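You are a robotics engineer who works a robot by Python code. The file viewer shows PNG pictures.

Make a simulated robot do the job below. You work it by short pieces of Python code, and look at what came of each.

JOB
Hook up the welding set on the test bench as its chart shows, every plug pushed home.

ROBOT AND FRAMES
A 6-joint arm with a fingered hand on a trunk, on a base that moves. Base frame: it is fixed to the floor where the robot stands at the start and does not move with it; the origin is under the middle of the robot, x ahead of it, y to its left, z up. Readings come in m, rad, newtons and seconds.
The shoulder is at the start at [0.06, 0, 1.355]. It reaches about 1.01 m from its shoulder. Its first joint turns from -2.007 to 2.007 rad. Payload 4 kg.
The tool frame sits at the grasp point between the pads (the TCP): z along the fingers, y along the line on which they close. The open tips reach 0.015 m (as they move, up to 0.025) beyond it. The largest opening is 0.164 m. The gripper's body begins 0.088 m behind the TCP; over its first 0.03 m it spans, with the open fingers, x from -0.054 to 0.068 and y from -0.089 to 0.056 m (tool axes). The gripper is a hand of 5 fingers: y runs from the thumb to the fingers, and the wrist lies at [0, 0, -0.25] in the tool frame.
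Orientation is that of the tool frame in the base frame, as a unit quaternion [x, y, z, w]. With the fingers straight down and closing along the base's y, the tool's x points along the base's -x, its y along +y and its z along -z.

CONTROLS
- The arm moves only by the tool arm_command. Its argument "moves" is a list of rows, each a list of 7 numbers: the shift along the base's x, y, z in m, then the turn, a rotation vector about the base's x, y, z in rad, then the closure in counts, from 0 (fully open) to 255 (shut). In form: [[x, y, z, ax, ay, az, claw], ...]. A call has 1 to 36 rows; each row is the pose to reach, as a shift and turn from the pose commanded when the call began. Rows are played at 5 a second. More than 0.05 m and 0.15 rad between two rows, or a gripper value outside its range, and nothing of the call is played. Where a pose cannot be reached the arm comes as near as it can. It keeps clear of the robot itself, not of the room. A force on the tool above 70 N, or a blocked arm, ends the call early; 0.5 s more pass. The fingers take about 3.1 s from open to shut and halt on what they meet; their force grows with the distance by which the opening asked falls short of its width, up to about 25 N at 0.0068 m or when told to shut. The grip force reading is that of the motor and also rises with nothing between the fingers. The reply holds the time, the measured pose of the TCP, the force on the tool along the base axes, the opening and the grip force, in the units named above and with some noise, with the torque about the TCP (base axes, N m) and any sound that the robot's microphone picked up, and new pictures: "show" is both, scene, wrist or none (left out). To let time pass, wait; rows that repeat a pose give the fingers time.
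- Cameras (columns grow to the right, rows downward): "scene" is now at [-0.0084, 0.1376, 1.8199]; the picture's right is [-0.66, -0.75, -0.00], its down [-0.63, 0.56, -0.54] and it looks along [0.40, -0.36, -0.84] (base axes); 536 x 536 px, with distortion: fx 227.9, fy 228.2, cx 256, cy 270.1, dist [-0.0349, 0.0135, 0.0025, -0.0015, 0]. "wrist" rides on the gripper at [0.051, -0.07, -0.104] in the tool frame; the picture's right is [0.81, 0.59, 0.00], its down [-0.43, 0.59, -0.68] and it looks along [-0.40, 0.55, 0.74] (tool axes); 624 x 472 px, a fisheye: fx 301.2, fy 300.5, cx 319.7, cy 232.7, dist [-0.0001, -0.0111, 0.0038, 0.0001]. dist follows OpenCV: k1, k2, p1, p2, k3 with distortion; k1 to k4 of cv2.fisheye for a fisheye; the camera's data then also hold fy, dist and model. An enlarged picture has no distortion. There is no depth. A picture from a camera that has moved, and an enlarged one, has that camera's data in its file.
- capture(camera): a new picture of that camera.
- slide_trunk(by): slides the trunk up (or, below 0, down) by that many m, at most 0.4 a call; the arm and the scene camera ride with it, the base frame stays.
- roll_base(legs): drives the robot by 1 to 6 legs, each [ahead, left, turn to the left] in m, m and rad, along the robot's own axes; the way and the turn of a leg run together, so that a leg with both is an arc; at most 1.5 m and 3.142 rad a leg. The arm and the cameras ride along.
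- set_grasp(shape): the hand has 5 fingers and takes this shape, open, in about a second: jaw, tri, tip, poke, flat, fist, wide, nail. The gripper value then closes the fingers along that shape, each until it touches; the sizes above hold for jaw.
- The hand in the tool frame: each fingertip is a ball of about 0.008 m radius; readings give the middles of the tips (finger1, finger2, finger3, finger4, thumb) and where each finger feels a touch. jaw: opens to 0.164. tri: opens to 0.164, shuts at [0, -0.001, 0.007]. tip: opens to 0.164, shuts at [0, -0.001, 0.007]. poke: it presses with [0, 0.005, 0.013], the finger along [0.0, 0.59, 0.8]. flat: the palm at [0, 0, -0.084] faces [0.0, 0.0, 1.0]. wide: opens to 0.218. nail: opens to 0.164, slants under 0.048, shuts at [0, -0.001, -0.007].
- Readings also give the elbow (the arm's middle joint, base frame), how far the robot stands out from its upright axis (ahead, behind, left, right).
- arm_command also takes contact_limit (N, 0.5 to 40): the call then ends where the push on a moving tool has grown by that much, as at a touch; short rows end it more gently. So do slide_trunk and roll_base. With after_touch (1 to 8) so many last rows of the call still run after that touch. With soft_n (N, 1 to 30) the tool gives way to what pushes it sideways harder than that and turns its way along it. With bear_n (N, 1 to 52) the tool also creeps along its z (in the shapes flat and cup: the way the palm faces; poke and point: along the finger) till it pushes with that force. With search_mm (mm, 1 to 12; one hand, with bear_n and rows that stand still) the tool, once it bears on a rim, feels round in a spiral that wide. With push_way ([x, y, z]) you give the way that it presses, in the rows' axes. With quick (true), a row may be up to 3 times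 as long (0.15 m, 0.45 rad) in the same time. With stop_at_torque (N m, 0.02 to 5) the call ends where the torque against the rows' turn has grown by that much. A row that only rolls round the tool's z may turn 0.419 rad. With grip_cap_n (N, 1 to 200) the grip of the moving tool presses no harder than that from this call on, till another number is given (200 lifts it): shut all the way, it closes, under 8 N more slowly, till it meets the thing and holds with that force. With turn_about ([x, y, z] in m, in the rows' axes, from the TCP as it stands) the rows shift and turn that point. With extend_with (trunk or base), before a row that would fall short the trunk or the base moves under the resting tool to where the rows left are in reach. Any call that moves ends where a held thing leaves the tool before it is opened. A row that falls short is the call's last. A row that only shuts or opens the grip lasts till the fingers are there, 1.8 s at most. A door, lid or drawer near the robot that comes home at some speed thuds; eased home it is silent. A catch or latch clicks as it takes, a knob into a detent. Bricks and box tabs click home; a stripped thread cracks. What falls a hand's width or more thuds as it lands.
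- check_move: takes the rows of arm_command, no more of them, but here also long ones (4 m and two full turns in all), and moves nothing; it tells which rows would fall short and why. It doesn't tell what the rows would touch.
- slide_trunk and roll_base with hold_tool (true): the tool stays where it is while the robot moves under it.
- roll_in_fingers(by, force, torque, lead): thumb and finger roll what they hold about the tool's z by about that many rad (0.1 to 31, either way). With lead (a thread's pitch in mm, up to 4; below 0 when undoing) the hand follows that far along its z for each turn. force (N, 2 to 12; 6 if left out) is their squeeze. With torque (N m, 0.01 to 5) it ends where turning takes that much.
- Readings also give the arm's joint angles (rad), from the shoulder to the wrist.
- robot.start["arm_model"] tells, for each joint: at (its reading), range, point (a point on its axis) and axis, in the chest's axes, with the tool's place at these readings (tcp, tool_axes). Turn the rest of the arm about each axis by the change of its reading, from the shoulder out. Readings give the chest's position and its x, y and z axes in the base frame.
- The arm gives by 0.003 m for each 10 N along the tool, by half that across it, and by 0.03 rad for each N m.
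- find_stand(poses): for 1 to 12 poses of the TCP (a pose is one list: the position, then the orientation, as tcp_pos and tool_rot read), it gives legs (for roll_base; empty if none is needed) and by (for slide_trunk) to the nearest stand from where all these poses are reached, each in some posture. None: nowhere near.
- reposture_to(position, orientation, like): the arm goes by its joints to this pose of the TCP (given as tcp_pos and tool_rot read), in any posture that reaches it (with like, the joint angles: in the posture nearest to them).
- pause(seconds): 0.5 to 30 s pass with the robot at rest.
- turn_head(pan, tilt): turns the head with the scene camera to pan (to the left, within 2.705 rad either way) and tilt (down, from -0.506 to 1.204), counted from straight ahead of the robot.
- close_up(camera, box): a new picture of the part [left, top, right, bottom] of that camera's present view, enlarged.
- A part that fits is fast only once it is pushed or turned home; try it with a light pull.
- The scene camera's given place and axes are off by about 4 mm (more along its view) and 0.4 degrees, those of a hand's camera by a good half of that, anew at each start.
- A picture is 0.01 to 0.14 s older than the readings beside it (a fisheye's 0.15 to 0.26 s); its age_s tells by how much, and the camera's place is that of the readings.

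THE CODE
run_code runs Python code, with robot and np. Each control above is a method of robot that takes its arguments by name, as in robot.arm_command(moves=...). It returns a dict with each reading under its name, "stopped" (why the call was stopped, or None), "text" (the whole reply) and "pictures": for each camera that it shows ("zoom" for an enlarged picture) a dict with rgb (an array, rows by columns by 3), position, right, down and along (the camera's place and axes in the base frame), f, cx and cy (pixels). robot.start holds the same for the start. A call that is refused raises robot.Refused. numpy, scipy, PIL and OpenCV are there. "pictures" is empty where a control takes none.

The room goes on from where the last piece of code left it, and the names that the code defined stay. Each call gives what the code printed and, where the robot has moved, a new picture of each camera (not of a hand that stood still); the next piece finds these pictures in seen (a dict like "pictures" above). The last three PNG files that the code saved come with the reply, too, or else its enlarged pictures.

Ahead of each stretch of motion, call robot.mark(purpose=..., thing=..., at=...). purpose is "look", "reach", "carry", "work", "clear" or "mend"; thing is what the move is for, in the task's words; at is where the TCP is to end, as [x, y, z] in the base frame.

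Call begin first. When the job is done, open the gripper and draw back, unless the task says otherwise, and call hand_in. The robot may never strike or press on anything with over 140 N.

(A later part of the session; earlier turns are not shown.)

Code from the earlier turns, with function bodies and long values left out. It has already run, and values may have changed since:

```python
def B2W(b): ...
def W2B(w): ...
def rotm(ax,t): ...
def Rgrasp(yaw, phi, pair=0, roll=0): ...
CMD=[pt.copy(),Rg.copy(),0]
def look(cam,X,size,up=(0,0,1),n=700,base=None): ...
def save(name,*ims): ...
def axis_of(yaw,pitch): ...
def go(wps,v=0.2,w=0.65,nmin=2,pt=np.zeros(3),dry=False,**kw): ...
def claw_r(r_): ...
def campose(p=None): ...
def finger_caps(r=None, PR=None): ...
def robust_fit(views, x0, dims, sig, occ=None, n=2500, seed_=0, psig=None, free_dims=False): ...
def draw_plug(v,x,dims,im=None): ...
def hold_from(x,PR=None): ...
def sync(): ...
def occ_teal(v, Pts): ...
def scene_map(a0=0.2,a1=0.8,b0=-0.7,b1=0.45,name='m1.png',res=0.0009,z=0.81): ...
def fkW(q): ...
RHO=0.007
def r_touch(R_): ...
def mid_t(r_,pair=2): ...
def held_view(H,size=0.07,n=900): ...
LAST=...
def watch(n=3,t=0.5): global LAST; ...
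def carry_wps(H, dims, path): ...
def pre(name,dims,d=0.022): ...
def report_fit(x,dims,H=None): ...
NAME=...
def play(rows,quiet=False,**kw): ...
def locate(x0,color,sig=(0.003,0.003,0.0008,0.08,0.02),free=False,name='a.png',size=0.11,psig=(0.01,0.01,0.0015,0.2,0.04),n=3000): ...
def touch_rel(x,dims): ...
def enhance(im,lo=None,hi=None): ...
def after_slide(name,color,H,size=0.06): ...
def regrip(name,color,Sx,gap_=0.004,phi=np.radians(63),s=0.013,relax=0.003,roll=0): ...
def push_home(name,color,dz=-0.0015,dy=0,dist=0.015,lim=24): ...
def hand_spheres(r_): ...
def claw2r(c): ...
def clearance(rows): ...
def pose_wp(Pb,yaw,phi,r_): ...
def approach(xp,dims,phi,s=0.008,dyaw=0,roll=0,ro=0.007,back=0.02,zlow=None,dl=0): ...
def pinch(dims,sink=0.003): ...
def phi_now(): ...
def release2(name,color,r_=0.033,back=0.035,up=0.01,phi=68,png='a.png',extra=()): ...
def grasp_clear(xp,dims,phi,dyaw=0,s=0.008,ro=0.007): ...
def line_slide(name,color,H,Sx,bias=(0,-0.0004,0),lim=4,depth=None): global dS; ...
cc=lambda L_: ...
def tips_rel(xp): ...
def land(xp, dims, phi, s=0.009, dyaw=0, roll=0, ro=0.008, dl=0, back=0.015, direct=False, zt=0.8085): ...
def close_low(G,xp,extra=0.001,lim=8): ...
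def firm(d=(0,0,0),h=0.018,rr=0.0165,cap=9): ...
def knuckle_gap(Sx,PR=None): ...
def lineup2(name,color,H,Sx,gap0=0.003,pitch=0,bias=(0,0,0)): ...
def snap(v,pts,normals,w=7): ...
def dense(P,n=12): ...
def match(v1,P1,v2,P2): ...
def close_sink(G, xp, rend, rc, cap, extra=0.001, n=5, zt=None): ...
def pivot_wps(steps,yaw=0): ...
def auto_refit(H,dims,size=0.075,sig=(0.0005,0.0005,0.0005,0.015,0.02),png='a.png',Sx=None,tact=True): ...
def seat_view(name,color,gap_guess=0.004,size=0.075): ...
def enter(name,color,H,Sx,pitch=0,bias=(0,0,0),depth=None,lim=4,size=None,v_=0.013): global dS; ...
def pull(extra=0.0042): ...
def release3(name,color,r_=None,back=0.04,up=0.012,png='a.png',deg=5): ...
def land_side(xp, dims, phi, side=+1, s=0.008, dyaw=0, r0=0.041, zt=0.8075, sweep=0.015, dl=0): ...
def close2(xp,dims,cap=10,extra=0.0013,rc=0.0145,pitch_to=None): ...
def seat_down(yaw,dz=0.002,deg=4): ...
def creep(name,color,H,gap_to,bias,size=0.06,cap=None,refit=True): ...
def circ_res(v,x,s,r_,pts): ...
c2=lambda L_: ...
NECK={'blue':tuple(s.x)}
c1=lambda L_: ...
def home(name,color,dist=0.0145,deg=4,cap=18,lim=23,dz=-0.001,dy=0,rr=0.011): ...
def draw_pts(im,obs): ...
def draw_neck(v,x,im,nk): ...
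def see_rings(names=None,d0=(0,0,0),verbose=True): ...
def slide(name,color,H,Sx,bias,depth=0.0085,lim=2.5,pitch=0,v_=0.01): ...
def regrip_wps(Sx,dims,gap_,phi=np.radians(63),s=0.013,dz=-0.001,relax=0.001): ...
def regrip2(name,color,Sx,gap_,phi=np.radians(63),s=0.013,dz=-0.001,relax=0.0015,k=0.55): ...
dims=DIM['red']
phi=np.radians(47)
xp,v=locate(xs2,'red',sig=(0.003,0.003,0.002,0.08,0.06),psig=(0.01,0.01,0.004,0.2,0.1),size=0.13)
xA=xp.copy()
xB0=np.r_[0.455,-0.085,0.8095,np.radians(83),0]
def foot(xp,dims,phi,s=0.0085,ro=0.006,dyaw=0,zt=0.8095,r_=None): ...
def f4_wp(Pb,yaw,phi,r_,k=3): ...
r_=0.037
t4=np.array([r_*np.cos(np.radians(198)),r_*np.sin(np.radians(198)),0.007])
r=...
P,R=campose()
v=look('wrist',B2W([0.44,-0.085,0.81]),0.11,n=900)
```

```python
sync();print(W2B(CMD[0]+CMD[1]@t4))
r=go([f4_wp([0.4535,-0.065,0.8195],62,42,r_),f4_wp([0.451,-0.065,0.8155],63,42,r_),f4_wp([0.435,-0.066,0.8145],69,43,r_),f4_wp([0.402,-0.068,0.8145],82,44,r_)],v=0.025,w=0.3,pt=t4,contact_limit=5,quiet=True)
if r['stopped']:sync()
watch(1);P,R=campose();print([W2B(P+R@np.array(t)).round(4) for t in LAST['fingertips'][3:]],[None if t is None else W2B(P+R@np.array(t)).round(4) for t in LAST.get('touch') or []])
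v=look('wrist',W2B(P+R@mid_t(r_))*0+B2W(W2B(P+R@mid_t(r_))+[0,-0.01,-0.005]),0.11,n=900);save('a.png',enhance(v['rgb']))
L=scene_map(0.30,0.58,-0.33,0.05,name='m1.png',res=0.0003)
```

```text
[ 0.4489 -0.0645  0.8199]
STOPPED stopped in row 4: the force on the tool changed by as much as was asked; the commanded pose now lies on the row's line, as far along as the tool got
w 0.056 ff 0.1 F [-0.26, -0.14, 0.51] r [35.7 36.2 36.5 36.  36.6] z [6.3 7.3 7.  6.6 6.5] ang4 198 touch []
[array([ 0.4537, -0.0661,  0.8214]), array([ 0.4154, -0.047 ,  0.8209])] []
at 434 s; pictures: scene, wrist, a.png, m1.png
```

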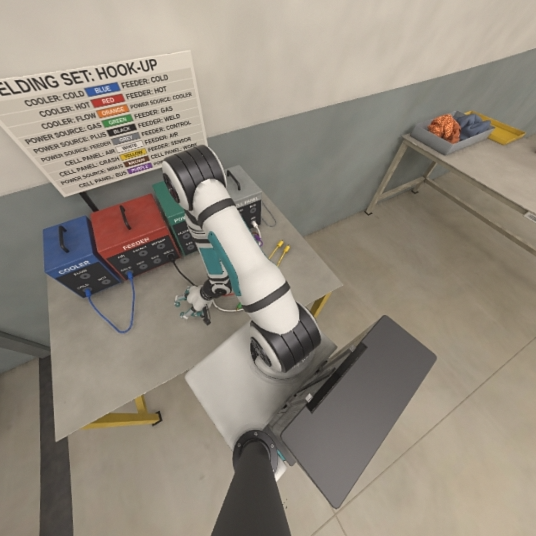

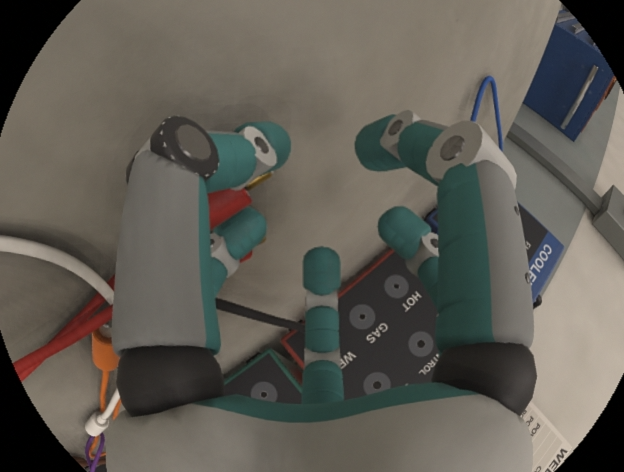

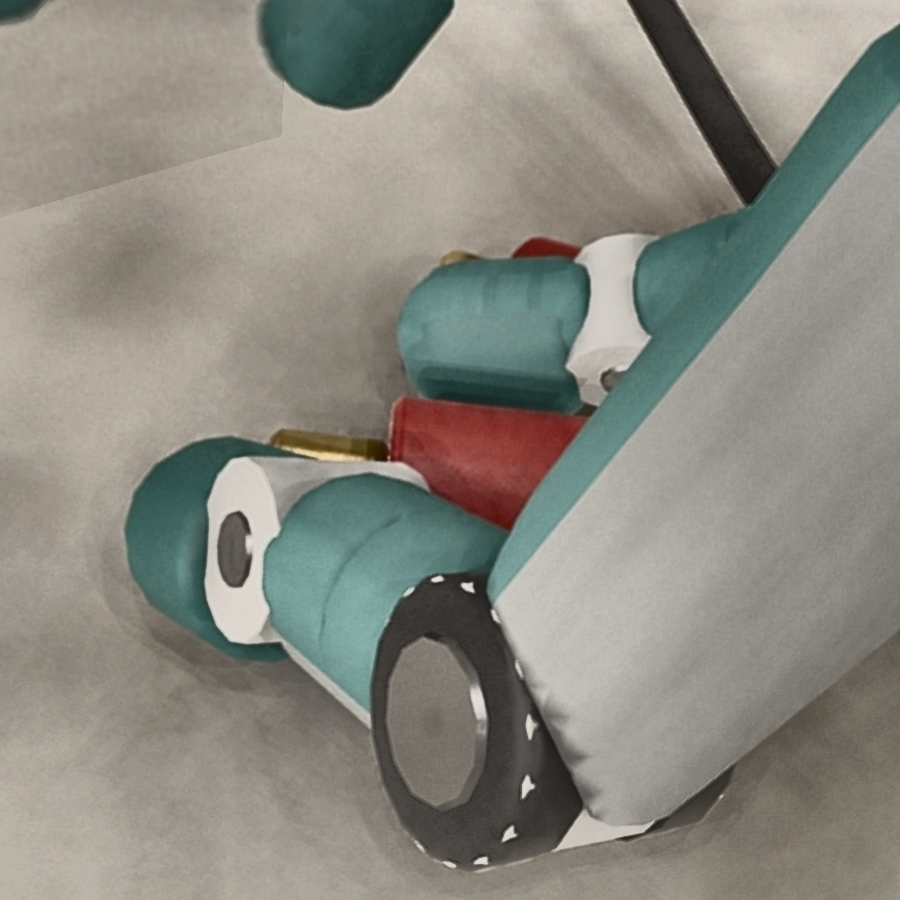

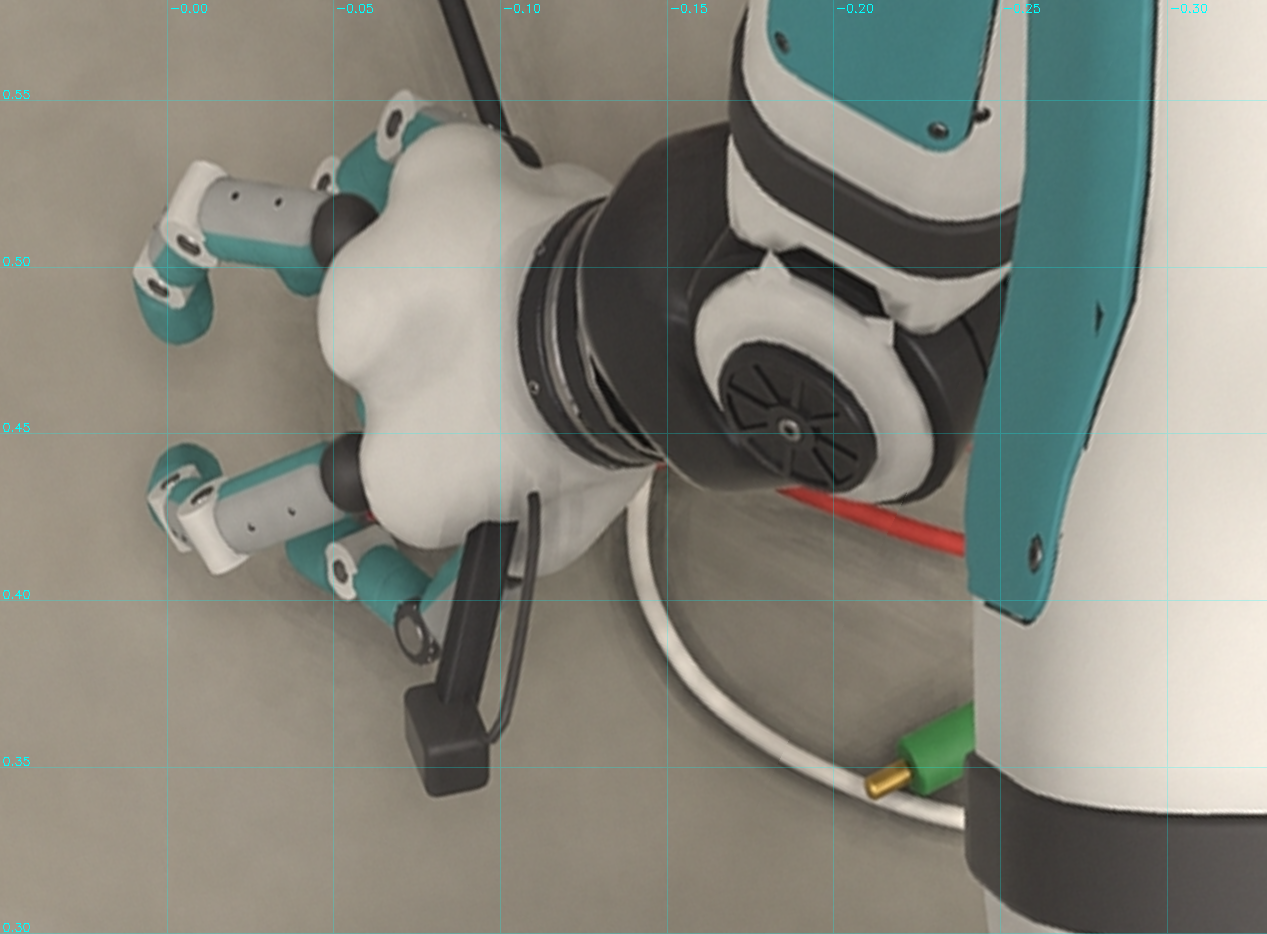

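```python
sync();print(W2B(CMD[0]+CMD[1]@t4))
r=go([f4_wp([0.452,-0.0655,0.8165],63,42,r_),f4_wp([0.435,-0.066,0.8145],69,43,r_),f4_wp([0.402,-0.068,0.8145],82,44,r_)],v=0.025,w=0.3,pt=t4,contact_limit=6,quiet=True)
if r['stopped']:sync()
watch(1);P,R=campose();print([W2B(P+R@np.array(t)).round(4) for t in LAST['fingertips'][3:]],[None if t is None else W2B(P+R@np.array(t)).round(4) for t in LAST.get('touch') or []])
v=look('wrist',B2W(W2B(P+R@mid_t(r_))+[0,-0.01,-0.005]),0.11,n=900);save('a.png',enhance(v['rgb']))
L=scene_map(0.30,0.58,-0.33,0.05,name='m1.png',res=0.0003)
```

```text
[ 0.4539 -0.0666  0.8206]
w 0.056 ff 0.0 F [0.04, -0.06, -0.28] r [35.7 36.2 36.5 36.  36.6] z [6.3 7.3 7.  6.6 6.5] ang4 198 touch []
[array([ 0.4025, -0.0655,  0.8142]), array([ 0.3601, -0.0599,  0.8138])] []
at 437 s; pictures: scene, wrist, a.png, m1.png
```

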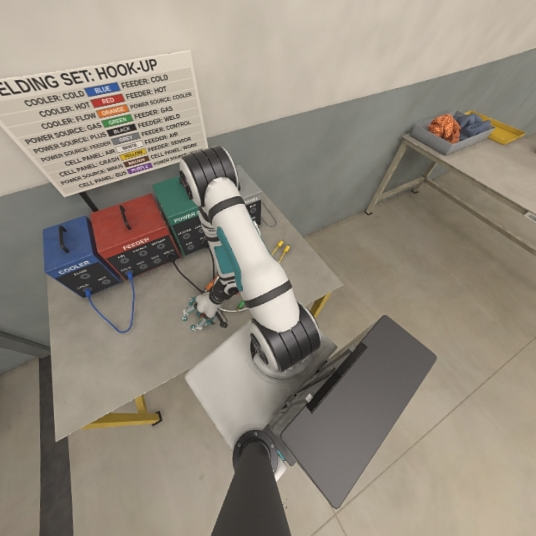

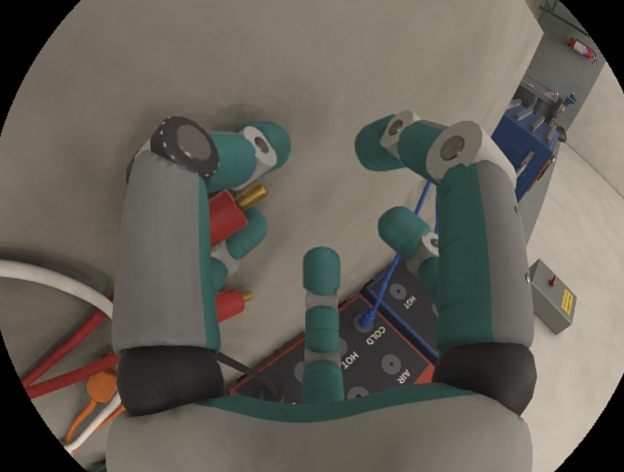

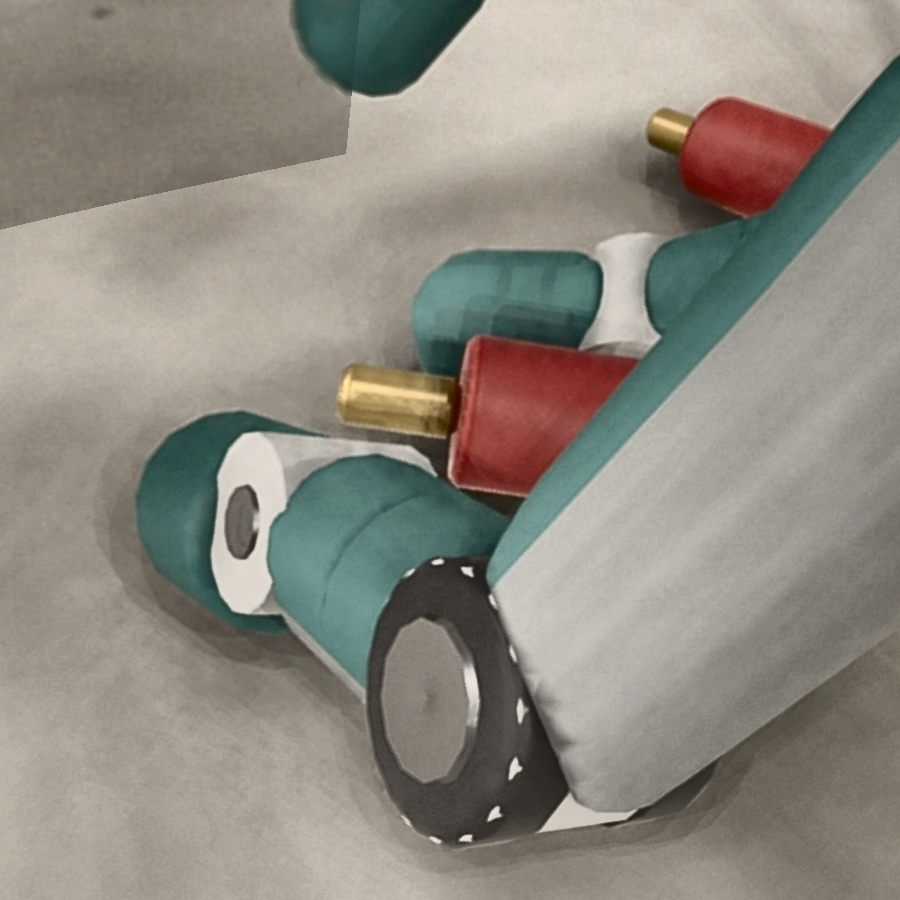

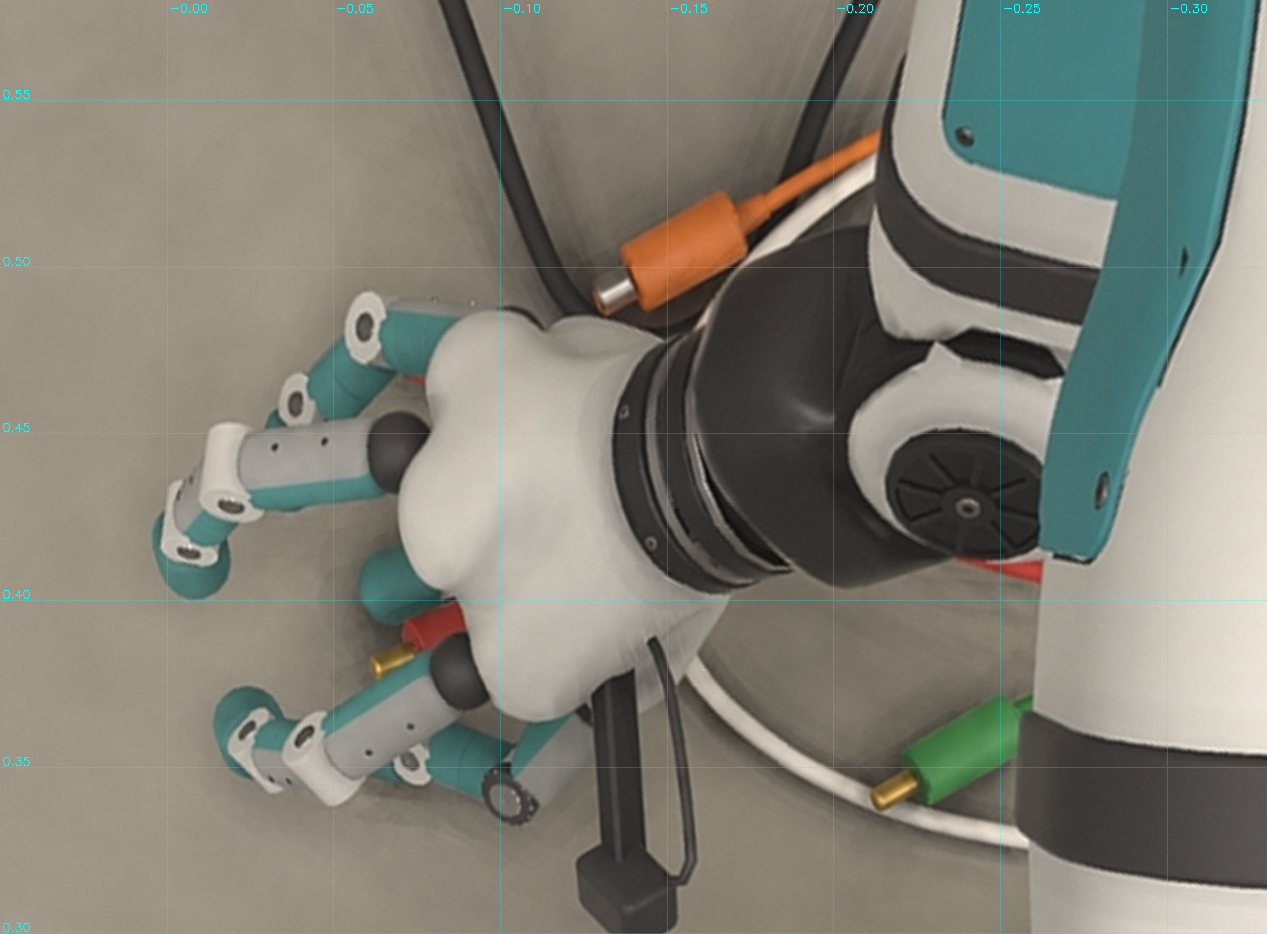

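```python
vs=look('scene',B2W([0.39,-0.08,0.81]),0.1,n=500)
xB0=np.r_[0.400,-0.104,0.809,np.radians(115),0.1]
vB=look('wrist',B2W([0.39,-0.08,0.81]),0.09,n=800);vB['tool']=campose();vB['caps']=finger_caps()
xB,_,ims=robust_fit([vB],xB0,dims,(0.004,0.004,0.002,0.1,0.1),occ=occ_teal,psig=(0.01,0.01,0.003,0.2,0.2),n=4000);print('B',xB[:3],np.degrees(xB[3:]))
xA2,vA=locate(xA,'red',sig=(0.004,0.004,0.002,0.1,0.06),psig=(0.01,0.01,0.003,0.2,0.1),name='b.png')
save('a.png',draw_plug(vB,xB,dims,enhance(ims[0])),draw_plug(vs,xB+[0.002,-0.002,0,0,0],dims))
vv=look('wrist',B2W([0.43,-0.14,0.81]),0.16,n=800);save('c.png',enhance(vv['rgb']))
```

```text
n 53 med err mm 0.08
B [ 0.3926 -0.106   0.8131] [110.5696   4.0745]
n 50 med err mm 0.01
red [ 0.4629 -0.1036  0.8126] [65.2523 -3.826 ] [0.009  0.034  0.0034 0.014 ]
at 437 s; pictures: b.png, a.png, c.png
```

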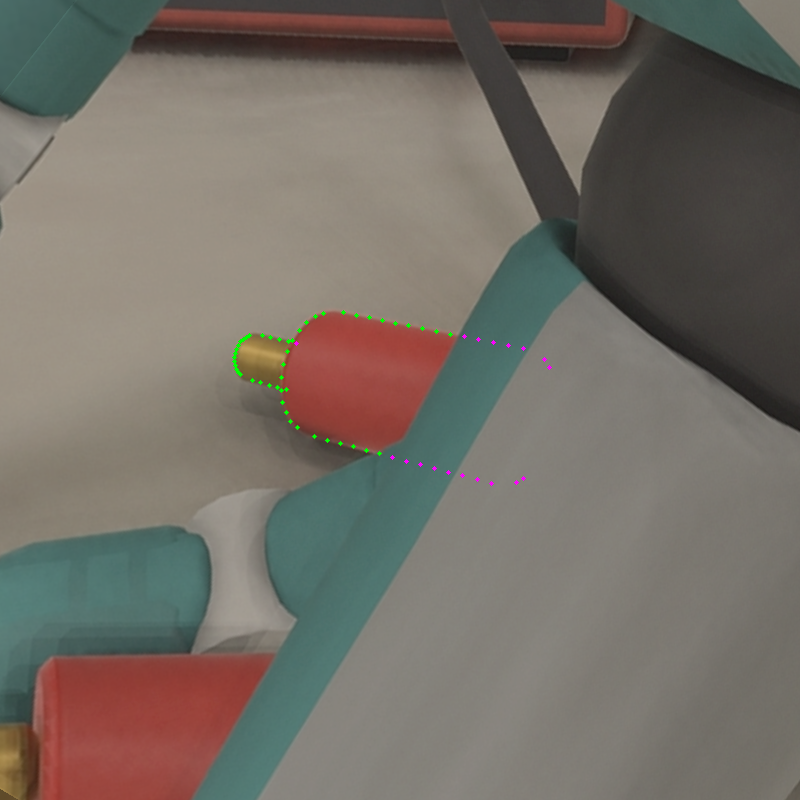

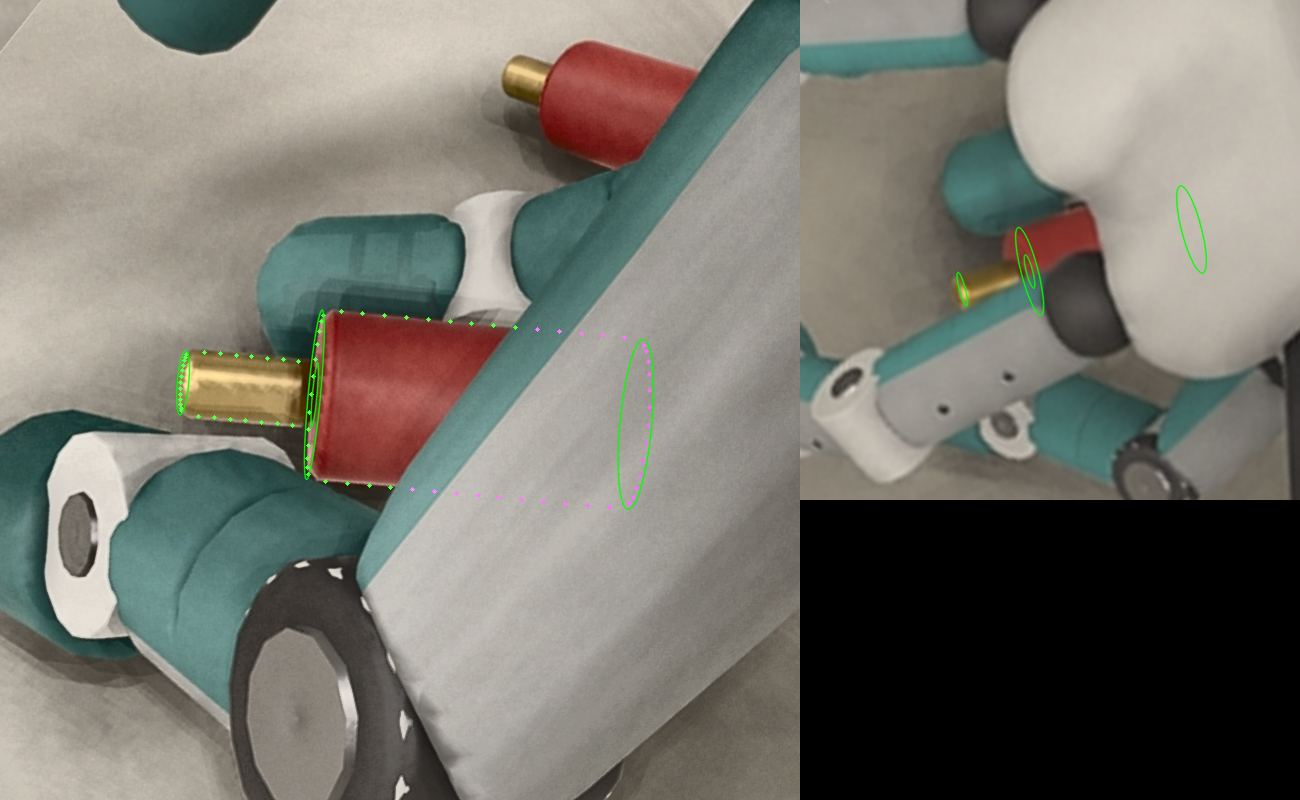

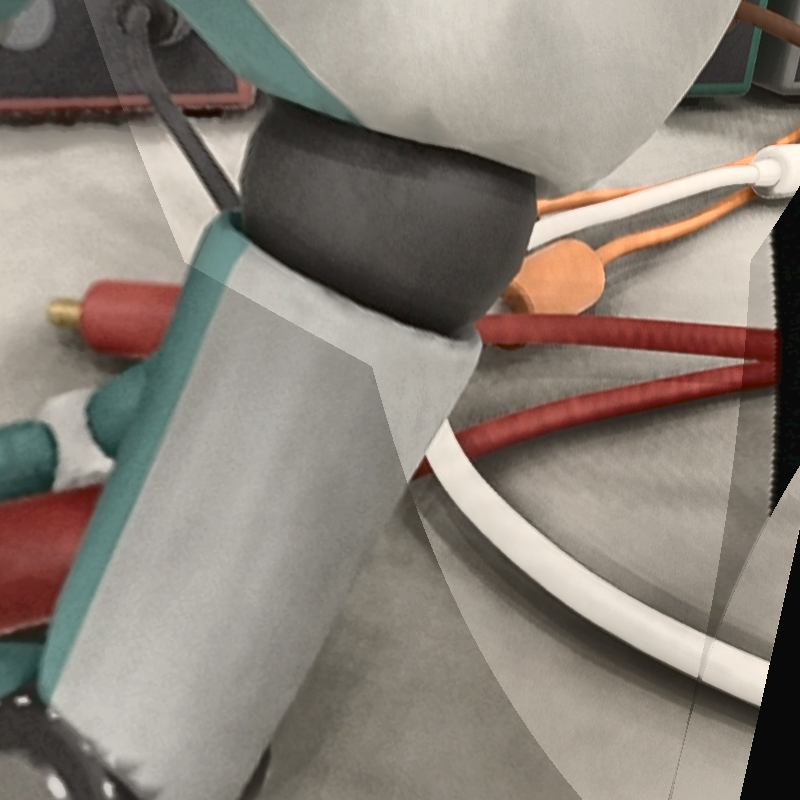

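```python
sync();phi=np.radians(43);r_=0.036
M=np.array([0.3925,-0.1005,0.8075]);tp=pose_wp(M,101,43,r_)
robot.mark(purpose='reach',thing='first red plug',at=tp[0].tolist())
go([pose_wp([0.386,-0.072,0.8165],88,43.5,0.038),pose_wp(M+[0,0,0.0065],101,43,r_)],v=0.05,w=0.35,pt=mid_t(r_),quiet=True)
r=go([pose_wp(M+[0,0,-0.002],101,43,r_)],v=0.02,contact_limit=3,quiet=True)
if r['stopped']:sync()
watch(1)
xB2,v=locate(np.r_[0.394,-0.106,0.809,np.radians(108),0.04],'red',sig=(0.003,0.003,0.001,0.08,0.05),psig=(0.01,0.01,0.002,0.2,0.15),size=0.08);tips_rel(xB2)
```

```text
STOPPED stopped in row 4: the force on the tool changed by as much as was asked; the commanded pose now lies on the row's line, as far along as the tool got
w 0.0545 ff 0.0 F [0.13, -0.12, 1.47] r [35.8 36.2 36.  36.5 34.6] z [6.5 7.3 6.9 6.9 6.5] ang4 199 touch [0, 0, 0, 0, 1]
n 62 med err mm 0.02
red [ 0.3962 -0.1029  0.8096] [114.926    8.8824] [0.009  0.034  0.0034 0.014 ]
tips (s,l,z) [[-0.2, -18.2, 808.5], [10.7, 21.7, 810.3]] r [35.8 36.2 36.  36.5 34.6] F [0.0, 0.5, 1.6] touch z [None, None, None, None, np.float64(799.1)]
at 441 s; pictures: scene, wrist, a.png
```

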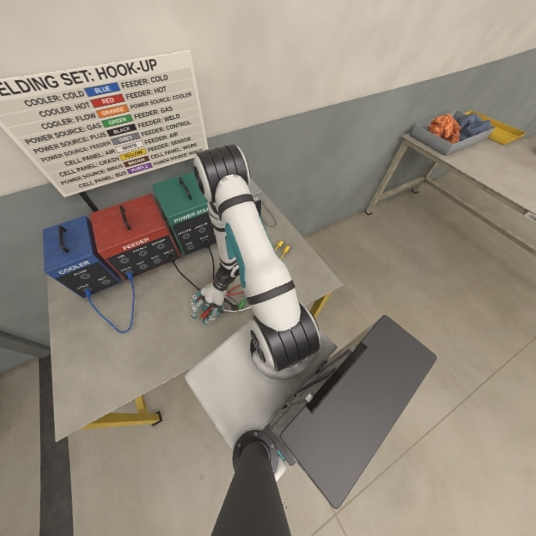

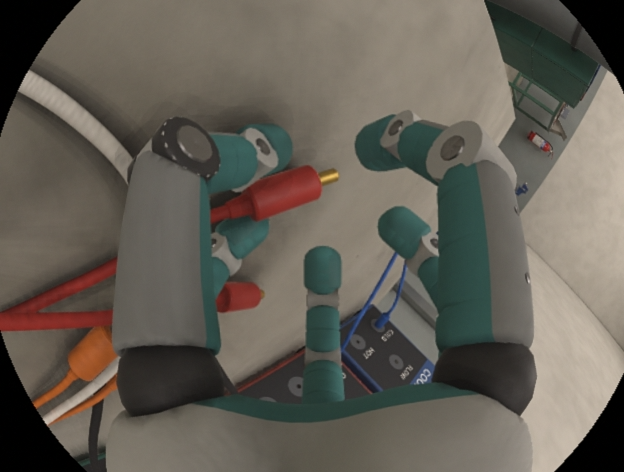

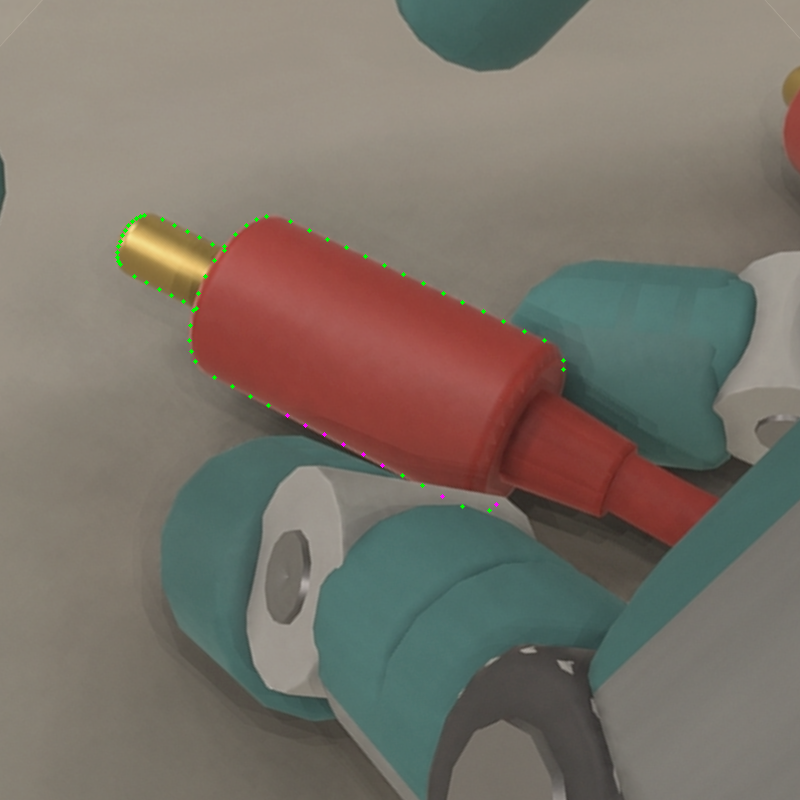

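```python
sync();pt=mid_t(0.036);Mw=CMD[0]+CMD[1]@pt;R=rotm([0,0,1],np.radians(10))@CMD[1];f=axis_of(xB2[3],0);l=np.cross([0,0,1],f)
go([(Mw+0.0008*f-0.002*l+[0,0,0.0002]-R@pt,R,claw_r(0.0345))],v=0.03,w=0.4,pt=pt,quiet=True);tips_rel(xB2)
close2(xB2,dims,cap=11);touch_rel(xB2,dims)
H=hold_from(xB2);v,x0=held_view(H,size=0.07,n=900);save('a.png',draw_plug(v,x0,dims,enhance(v['rgb'])))
```

```text
tips (s,l,z) [[2.9, -17.9, 808.1], [6.8, 21.8, 809.4]] r [35.2 35.1 35.6 35.1 34. ] F [0.4, 0.4, 0.4] touch z []
w 0.0352 ff 5.0 F [-0.08, 0.11, 1.14] r [19.1 20.3 19.9 22.8 23.4] z [4.1 4.3 4.6 4.2 5.2] ang4 187 touch [0, 0, 0, 1, 1]
tips (s,l,z) [[11.5, -16.0, 811.3], [11.8, 14.4, 808.2]] r [19.1 20.3 19.9 22.8 23.4] F [0.8, 0.3, 1.9] touch z [None, None, None, np.float64(811.9), np.float64(807.1)]
tips (s,l,u) [[32.2, 17.4, 11.9], [42.6, -0.6, 19.7], [29.7, -19.4, 11.7], [11.7, -16.0, -0.2], [11.4, 14.4, -3.2]]
touch (s,l,u) [None, None, None, [12.4, -9.2, 0.4], [12.0, 8.1, -4.5]]
at 444 s; pictures: scene, wrist, a.png
```

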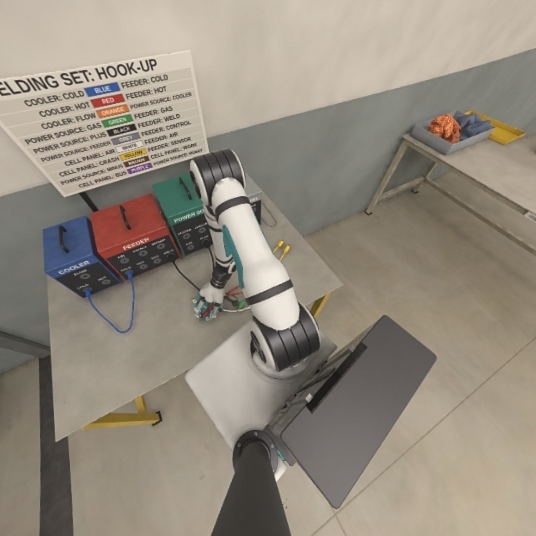

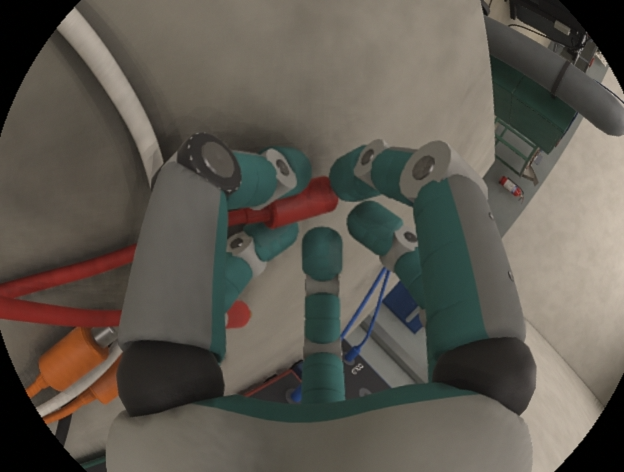

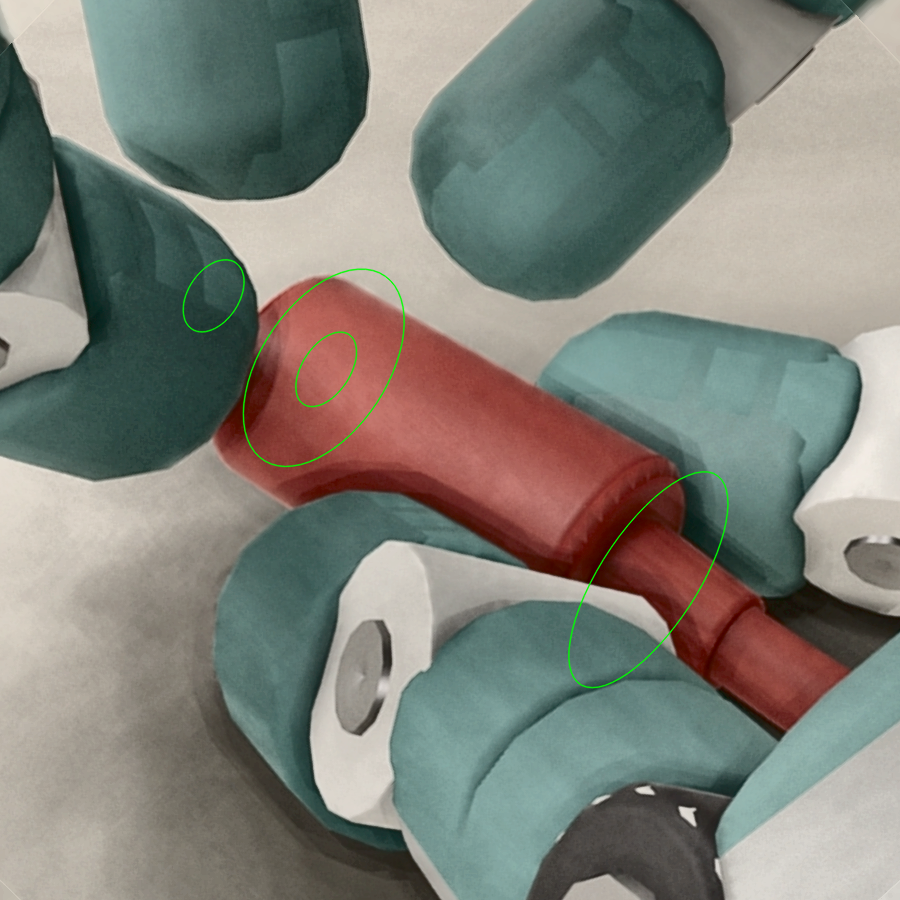

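```python
watch(1);v,x0=held_view(H,size=0.07,n=900);x1=x0.copy();x1[:3]+=0.003*W2B(axis_of(x0[3],0));x1[4]-=0.04
xm,_,im=robust_fit([v],x1,dims,(0.0015,0.001,0.0008,0.03,0.04),occ=occ_teal,psig=(0.003,0.003,0.0015,0.1,0.1),n=1500);H=report_fit(xm,dims);touch_rel(xm,dims);save('b.png',draw_plug(v,xm,dims,enhance(im[0])))
sync();P0=pre('f_hot',dims,0.022)
wps=carry_wps(H,dims,[(xm[:3]+[-0.004,0.012,0.010],np.degrees(xm[3])-2,np.degrees(xm[4])),([0.39,-0.02,0.832],88,5),([0.44,0.045,0.843],48,4),([0.53,0.07,0.851],15,4),([0.60,0.072,0.855],2,4),(P0,0,4)])
rows=go(wps,v=0.12,w=0.5,pt=H[0],dry=True);print(clearance(rows)[2:].min(0),len(rows))
```

```text
w 0.0352 ff 4.8 F [0.05, 0.24, 1.07] r [19.1 20.3 19.9 22.8 23.4] z [4.1 4.3 4.6 4.2 5.2] ang4 187 touch [0, 0, 0, 1, 1]
n 22 med err mm 0.01
plug [ 0.3941 -0.1012  0.8098] [116.5291   7.7443] tips s [29.9 39.6 26.4  8.7  9.3] radial [20.  20.8 24.6 17.4 13.3] phi_eff 35
tips (s,l,u) [[29.9, 15.5, 12.6], [39.6, -2.8, 20.6], [26.4, -21.2, 12.4], [8.7, -17.4, 0.3], [9.3, 13.0, -2.9]]
touch (s,l,u) [None, None, None, [9.3, -10.2, 0.1], [9.9, 6.9, -3.7]]
rows 24 maxerr 9.707144474702196e-06 margins [1.4678 1.1363 0.1746 0.8584 0.644  2.3182] min|q6| 0.4483407629706925 end [-0.4049  0.9876  1.681   1.426  -0.4483 -0.1957]
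[0.0145 0.0155] 24
at 445 s; pictures: scene, wrist, b.png
```

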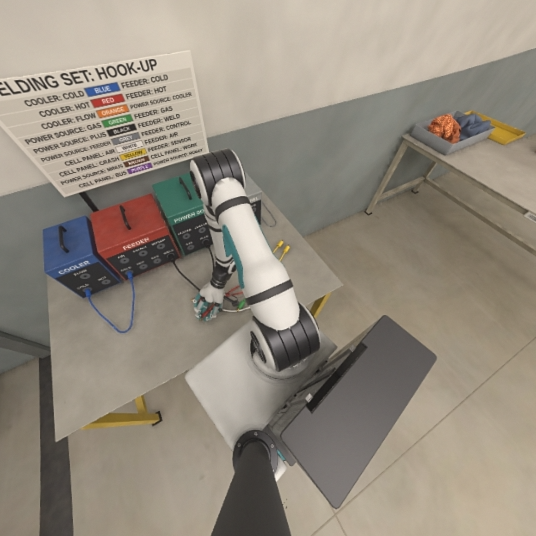

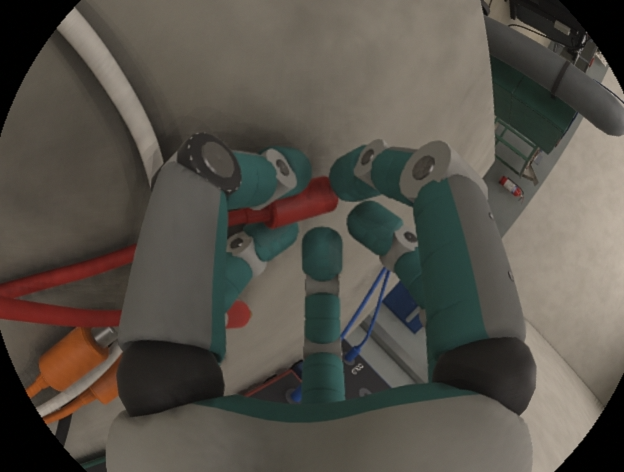

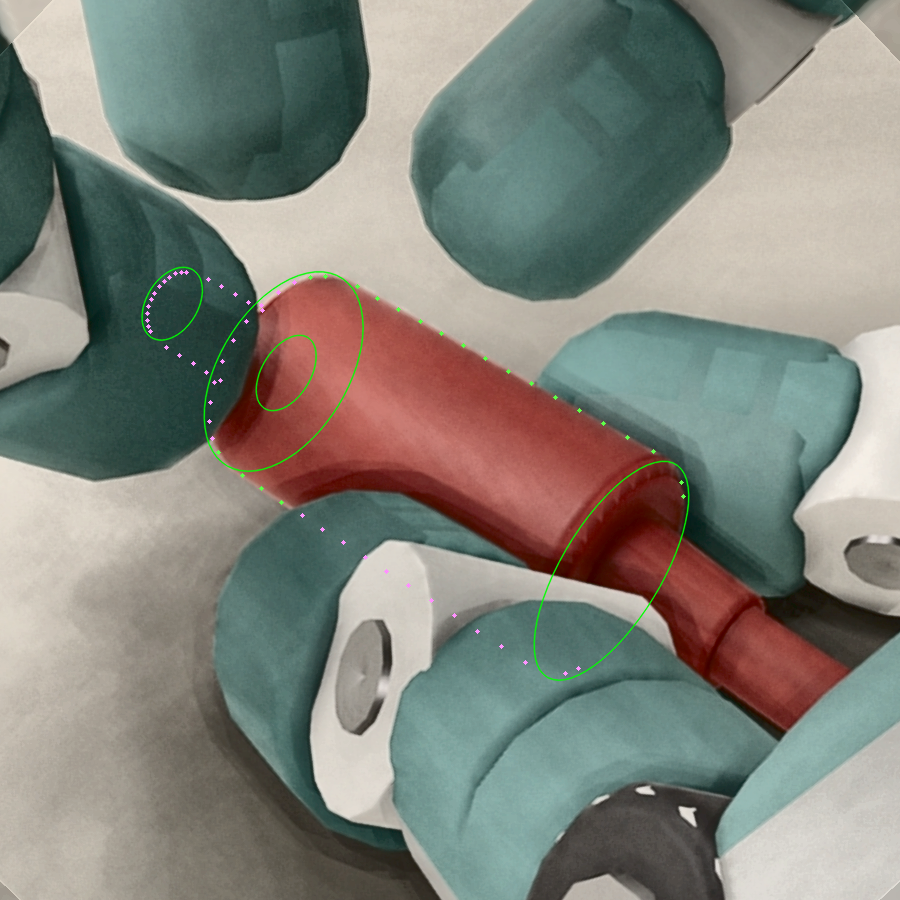

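```python
play([[0,0,0,0,0,0,CMD[2]]]*3,grip_cap_n=13.5,quiet=True);watch(1)
v,x0=held_view(H,size=0.07,n=900);x1=x0.copy();x1[4]-=0.05
xm,_,im=robust_fit([v],x1,dims,(0.001,0.001,0.0008,0.03,0.06),occ=occ_teal,psig=(0.002,0.002,0.0015,0.1,0.15),n=1500);H=report_fit(xm,dims);touch_rel(xm,dims);save('b.png',draw_neck(v,xm,draw_plug(v,xm,dims,enhance(im[0])),NECK['red']))
```

```text
w 0.0331 ff 6.1 F [-0.18, -0.54, 1.3] r [17.3 16.1 17.4 21.1 22.6] z [3.  2.6 3.8 4.5 5.2] ang4 186 touch [0, 0, 0, 1, 1]
n 19 med err mm 0.01
plug [ 0.3937 -0.1013  0.8101] [115.4382   7.4927] tips s [27.6 34.8 26.5 10.1  9.1] radial [19.3 19.7 22.5 16.7 12.4] phi_eff 35
tips (s,l,u) [[27.6, 14.3, 12.9], [34.8, -2.2, 19.5], [26.5, -18.2, 13.2], [10.1, -16.6, 0.6], [9.1, 12.1, -2.7]]
touch (s,l,u) [None, None, None, [9.3, -11.5, 0.5], [10.2, 6.7, -4.3]]
at 446 s; pictures: scene, wrist, b.png
```

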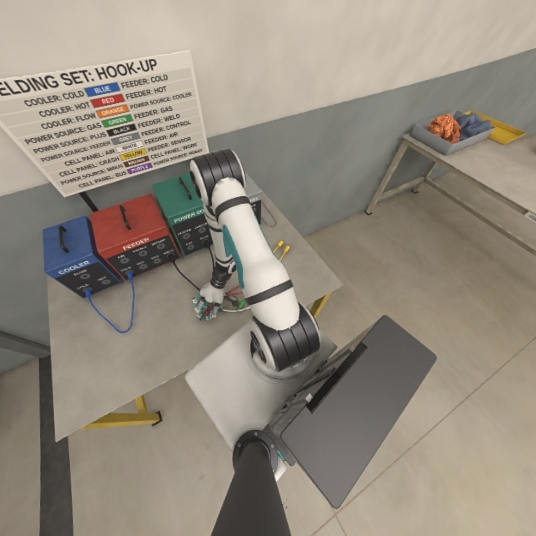

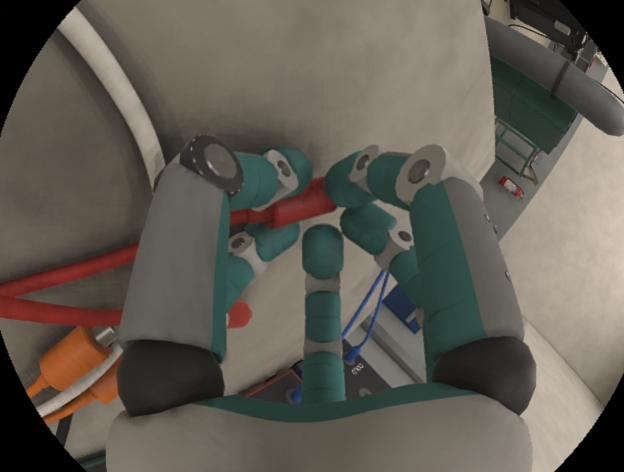

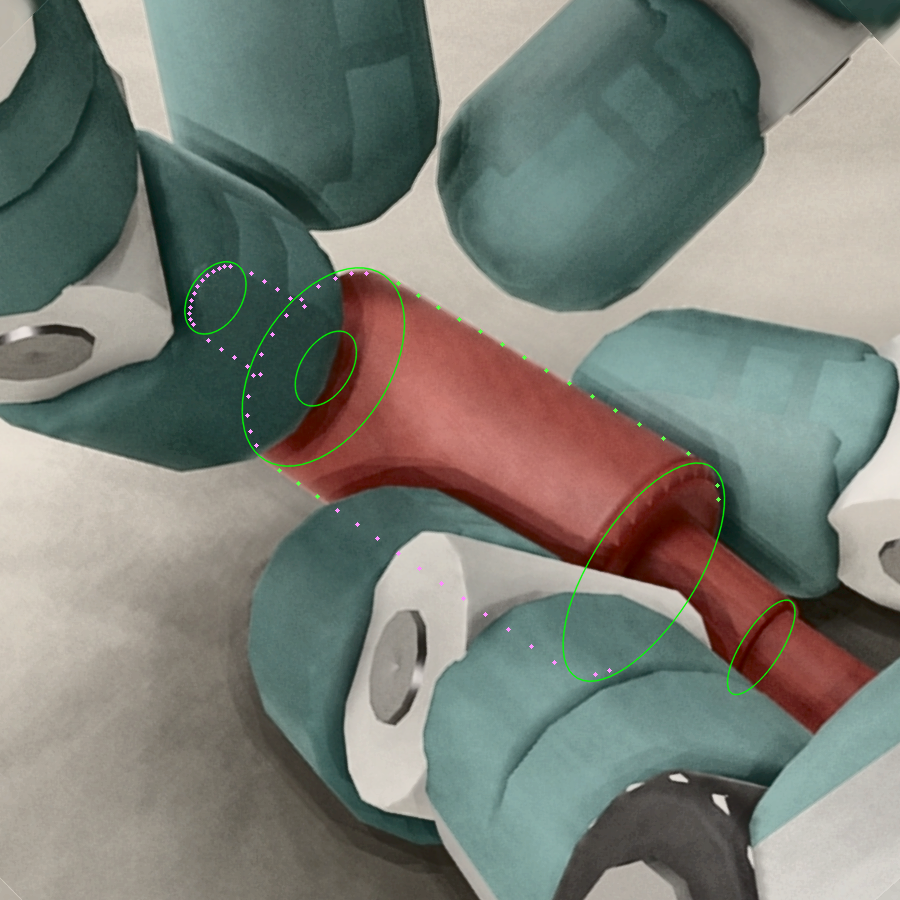

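```python
play([[0,0,0,0,0,0,CMD[2]]]*3,grip_cap_n=19,quiet=True);watch(1)
v,x0=held_view(H,size=0.07,n=900);x1=x0.copy();x1[4]-=0.05
xm,_,im=robust_fit([v],x1,dims,(0.001,0.001,0.0008,0.03,0.06),occ=occ_teal,psig=(0.002,0.002,0.0015,0.1,0.15),n=1500);H=report_fit(xm,dims);touch_rel(xm,dims);save('b.png',draw_neck(v,xm,draw_plug(v,xm,dims,enhance(im[0])),NECK['red']))
```

```text
w 0.03 ff 8.7 F [-0.13, -0.39, 0.08] r [12.2 12.  12.1 18.5 21.1] z [1.2 0.3 1.1 4.6 4.4] ang4 176 touch [0, 0, 0, 1, 1]
n 14 med err mm 0.01
plug [ 0.395  -0.1007  0.8114] [119.3088   6.162 ] tips s [25.5 29.5 22.1 12.5 10.3] radial [15.6 18.4 18.6 16.6 12. ] phi_eff 36
tips (s,l,u) [[25.5, 9.2, 12.6], [29.5, -2.9, 18.2], [22.1, -13.4, 12.9], [12.5, -16.5, 1.9], [10.3, 11.7, -2.9]]
touch (s,l,u) [None, None, None, [11.3, -11.1, 1.9], [10.6, 6.2, -2.9]]
at 447 s; pictures: scene, wrist, b.png
```

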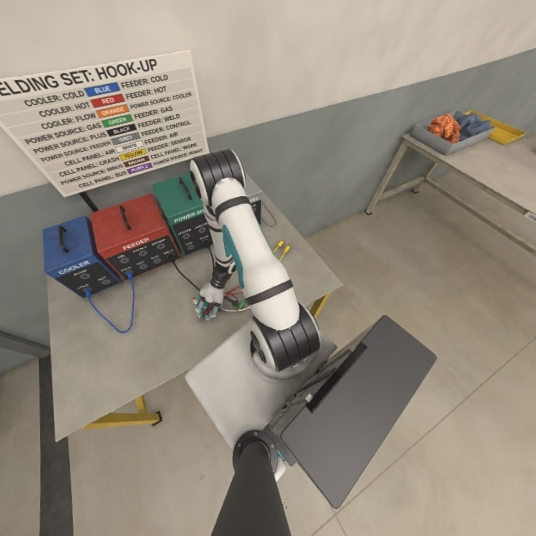

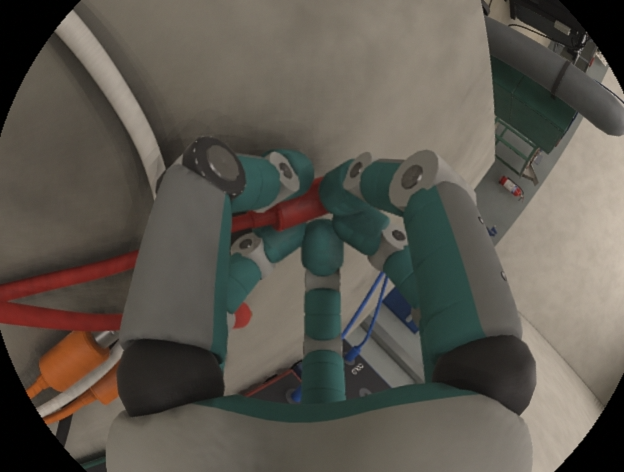

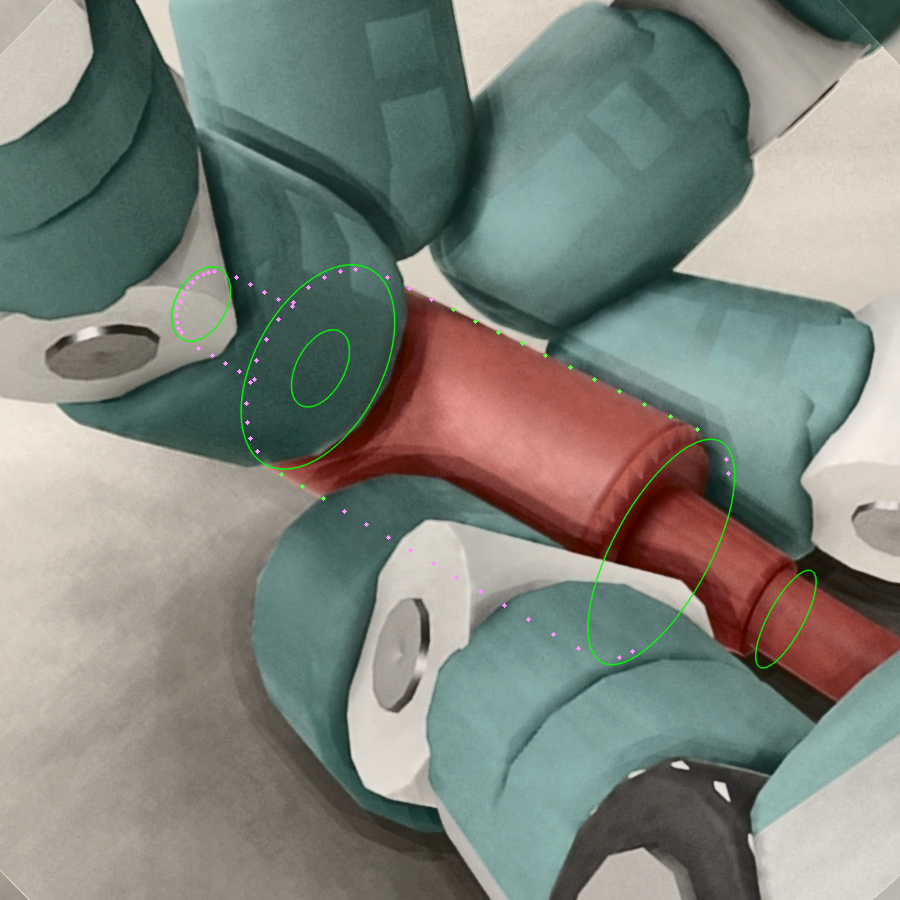

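```python
xm[:3]+=0.0015*W2B(axis_of(*xm[3:]));xm[4]=np.radians(4);xm[3]=np.radians(117);H=hold_from(xm);sync();P0=pre('f_hot',dims,0.020)
wps=carry_wps(H,dims,[(xm[:3]+[-0.004,0.012,0.010],115,4),([0.39,-0.02,0.832],88,5),([0.44,0.045,0.843],48,6),([0.53,0.07,0.851],15,6),([0.60,0.072,0.853],2,6),(P0+[0,0,-0.004],0,6)])
rows=go(wps,v=0.12,w=0.5,pt=H[0],dry=True);print(clearance(rows)[2:].min(0),len(rows))
robot.mark(purpose='carry',thing='red plug to '+NAME['f_hot'],at=wps[-1][0].tolist())
go(wps,v=0.12,w=0.5,pt=H[0],quiet=True);watch(1)
v,x0=held_view(H,size=0.06,n=1000);save('a.png',draw_neck(v,x0,draw_plug(v,x0,dims,enhance(v['rgb'])),NECK['red']));touch_rel(x0,dims)
L=scene_map(0.2,0.8,-0.7,0.45)
```

```text
rows 24 maxerr 9.049944077144857e-06 margins [1.439  1.1838 0.1656 0.8596 0.5051 2.3202] min|q6| 0.5490546084775739 end [-0.4306  1.0174  1.706   1.2201 -0.5491  0.0426]
[0.0133 0.0206] 24
w 0.026 ff 12.9 F [0.01, 0.03, 0.07] r [ 8.3  7.3  9.5 16.4 18.1] z [-0.4 -0.3  0.3  4.3  4.6] ang4 173 touch [0, 0, 0, 1, 1]
tips (s,l,u) [[17.5, 7.7, 11.1], [23.3, 1.8, 16.3], [20.2, -9.5, 14.3], [13.0, -14.7, 4.0], [10.5, 10.4, -1.2]]
touch (s,l,u) [None, None, None, [13.5, -11.3, 3.6], [11.8, 6.9, -1.6]]
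at 454 s; pictures: scene, wrist, a.png, m1.png
```

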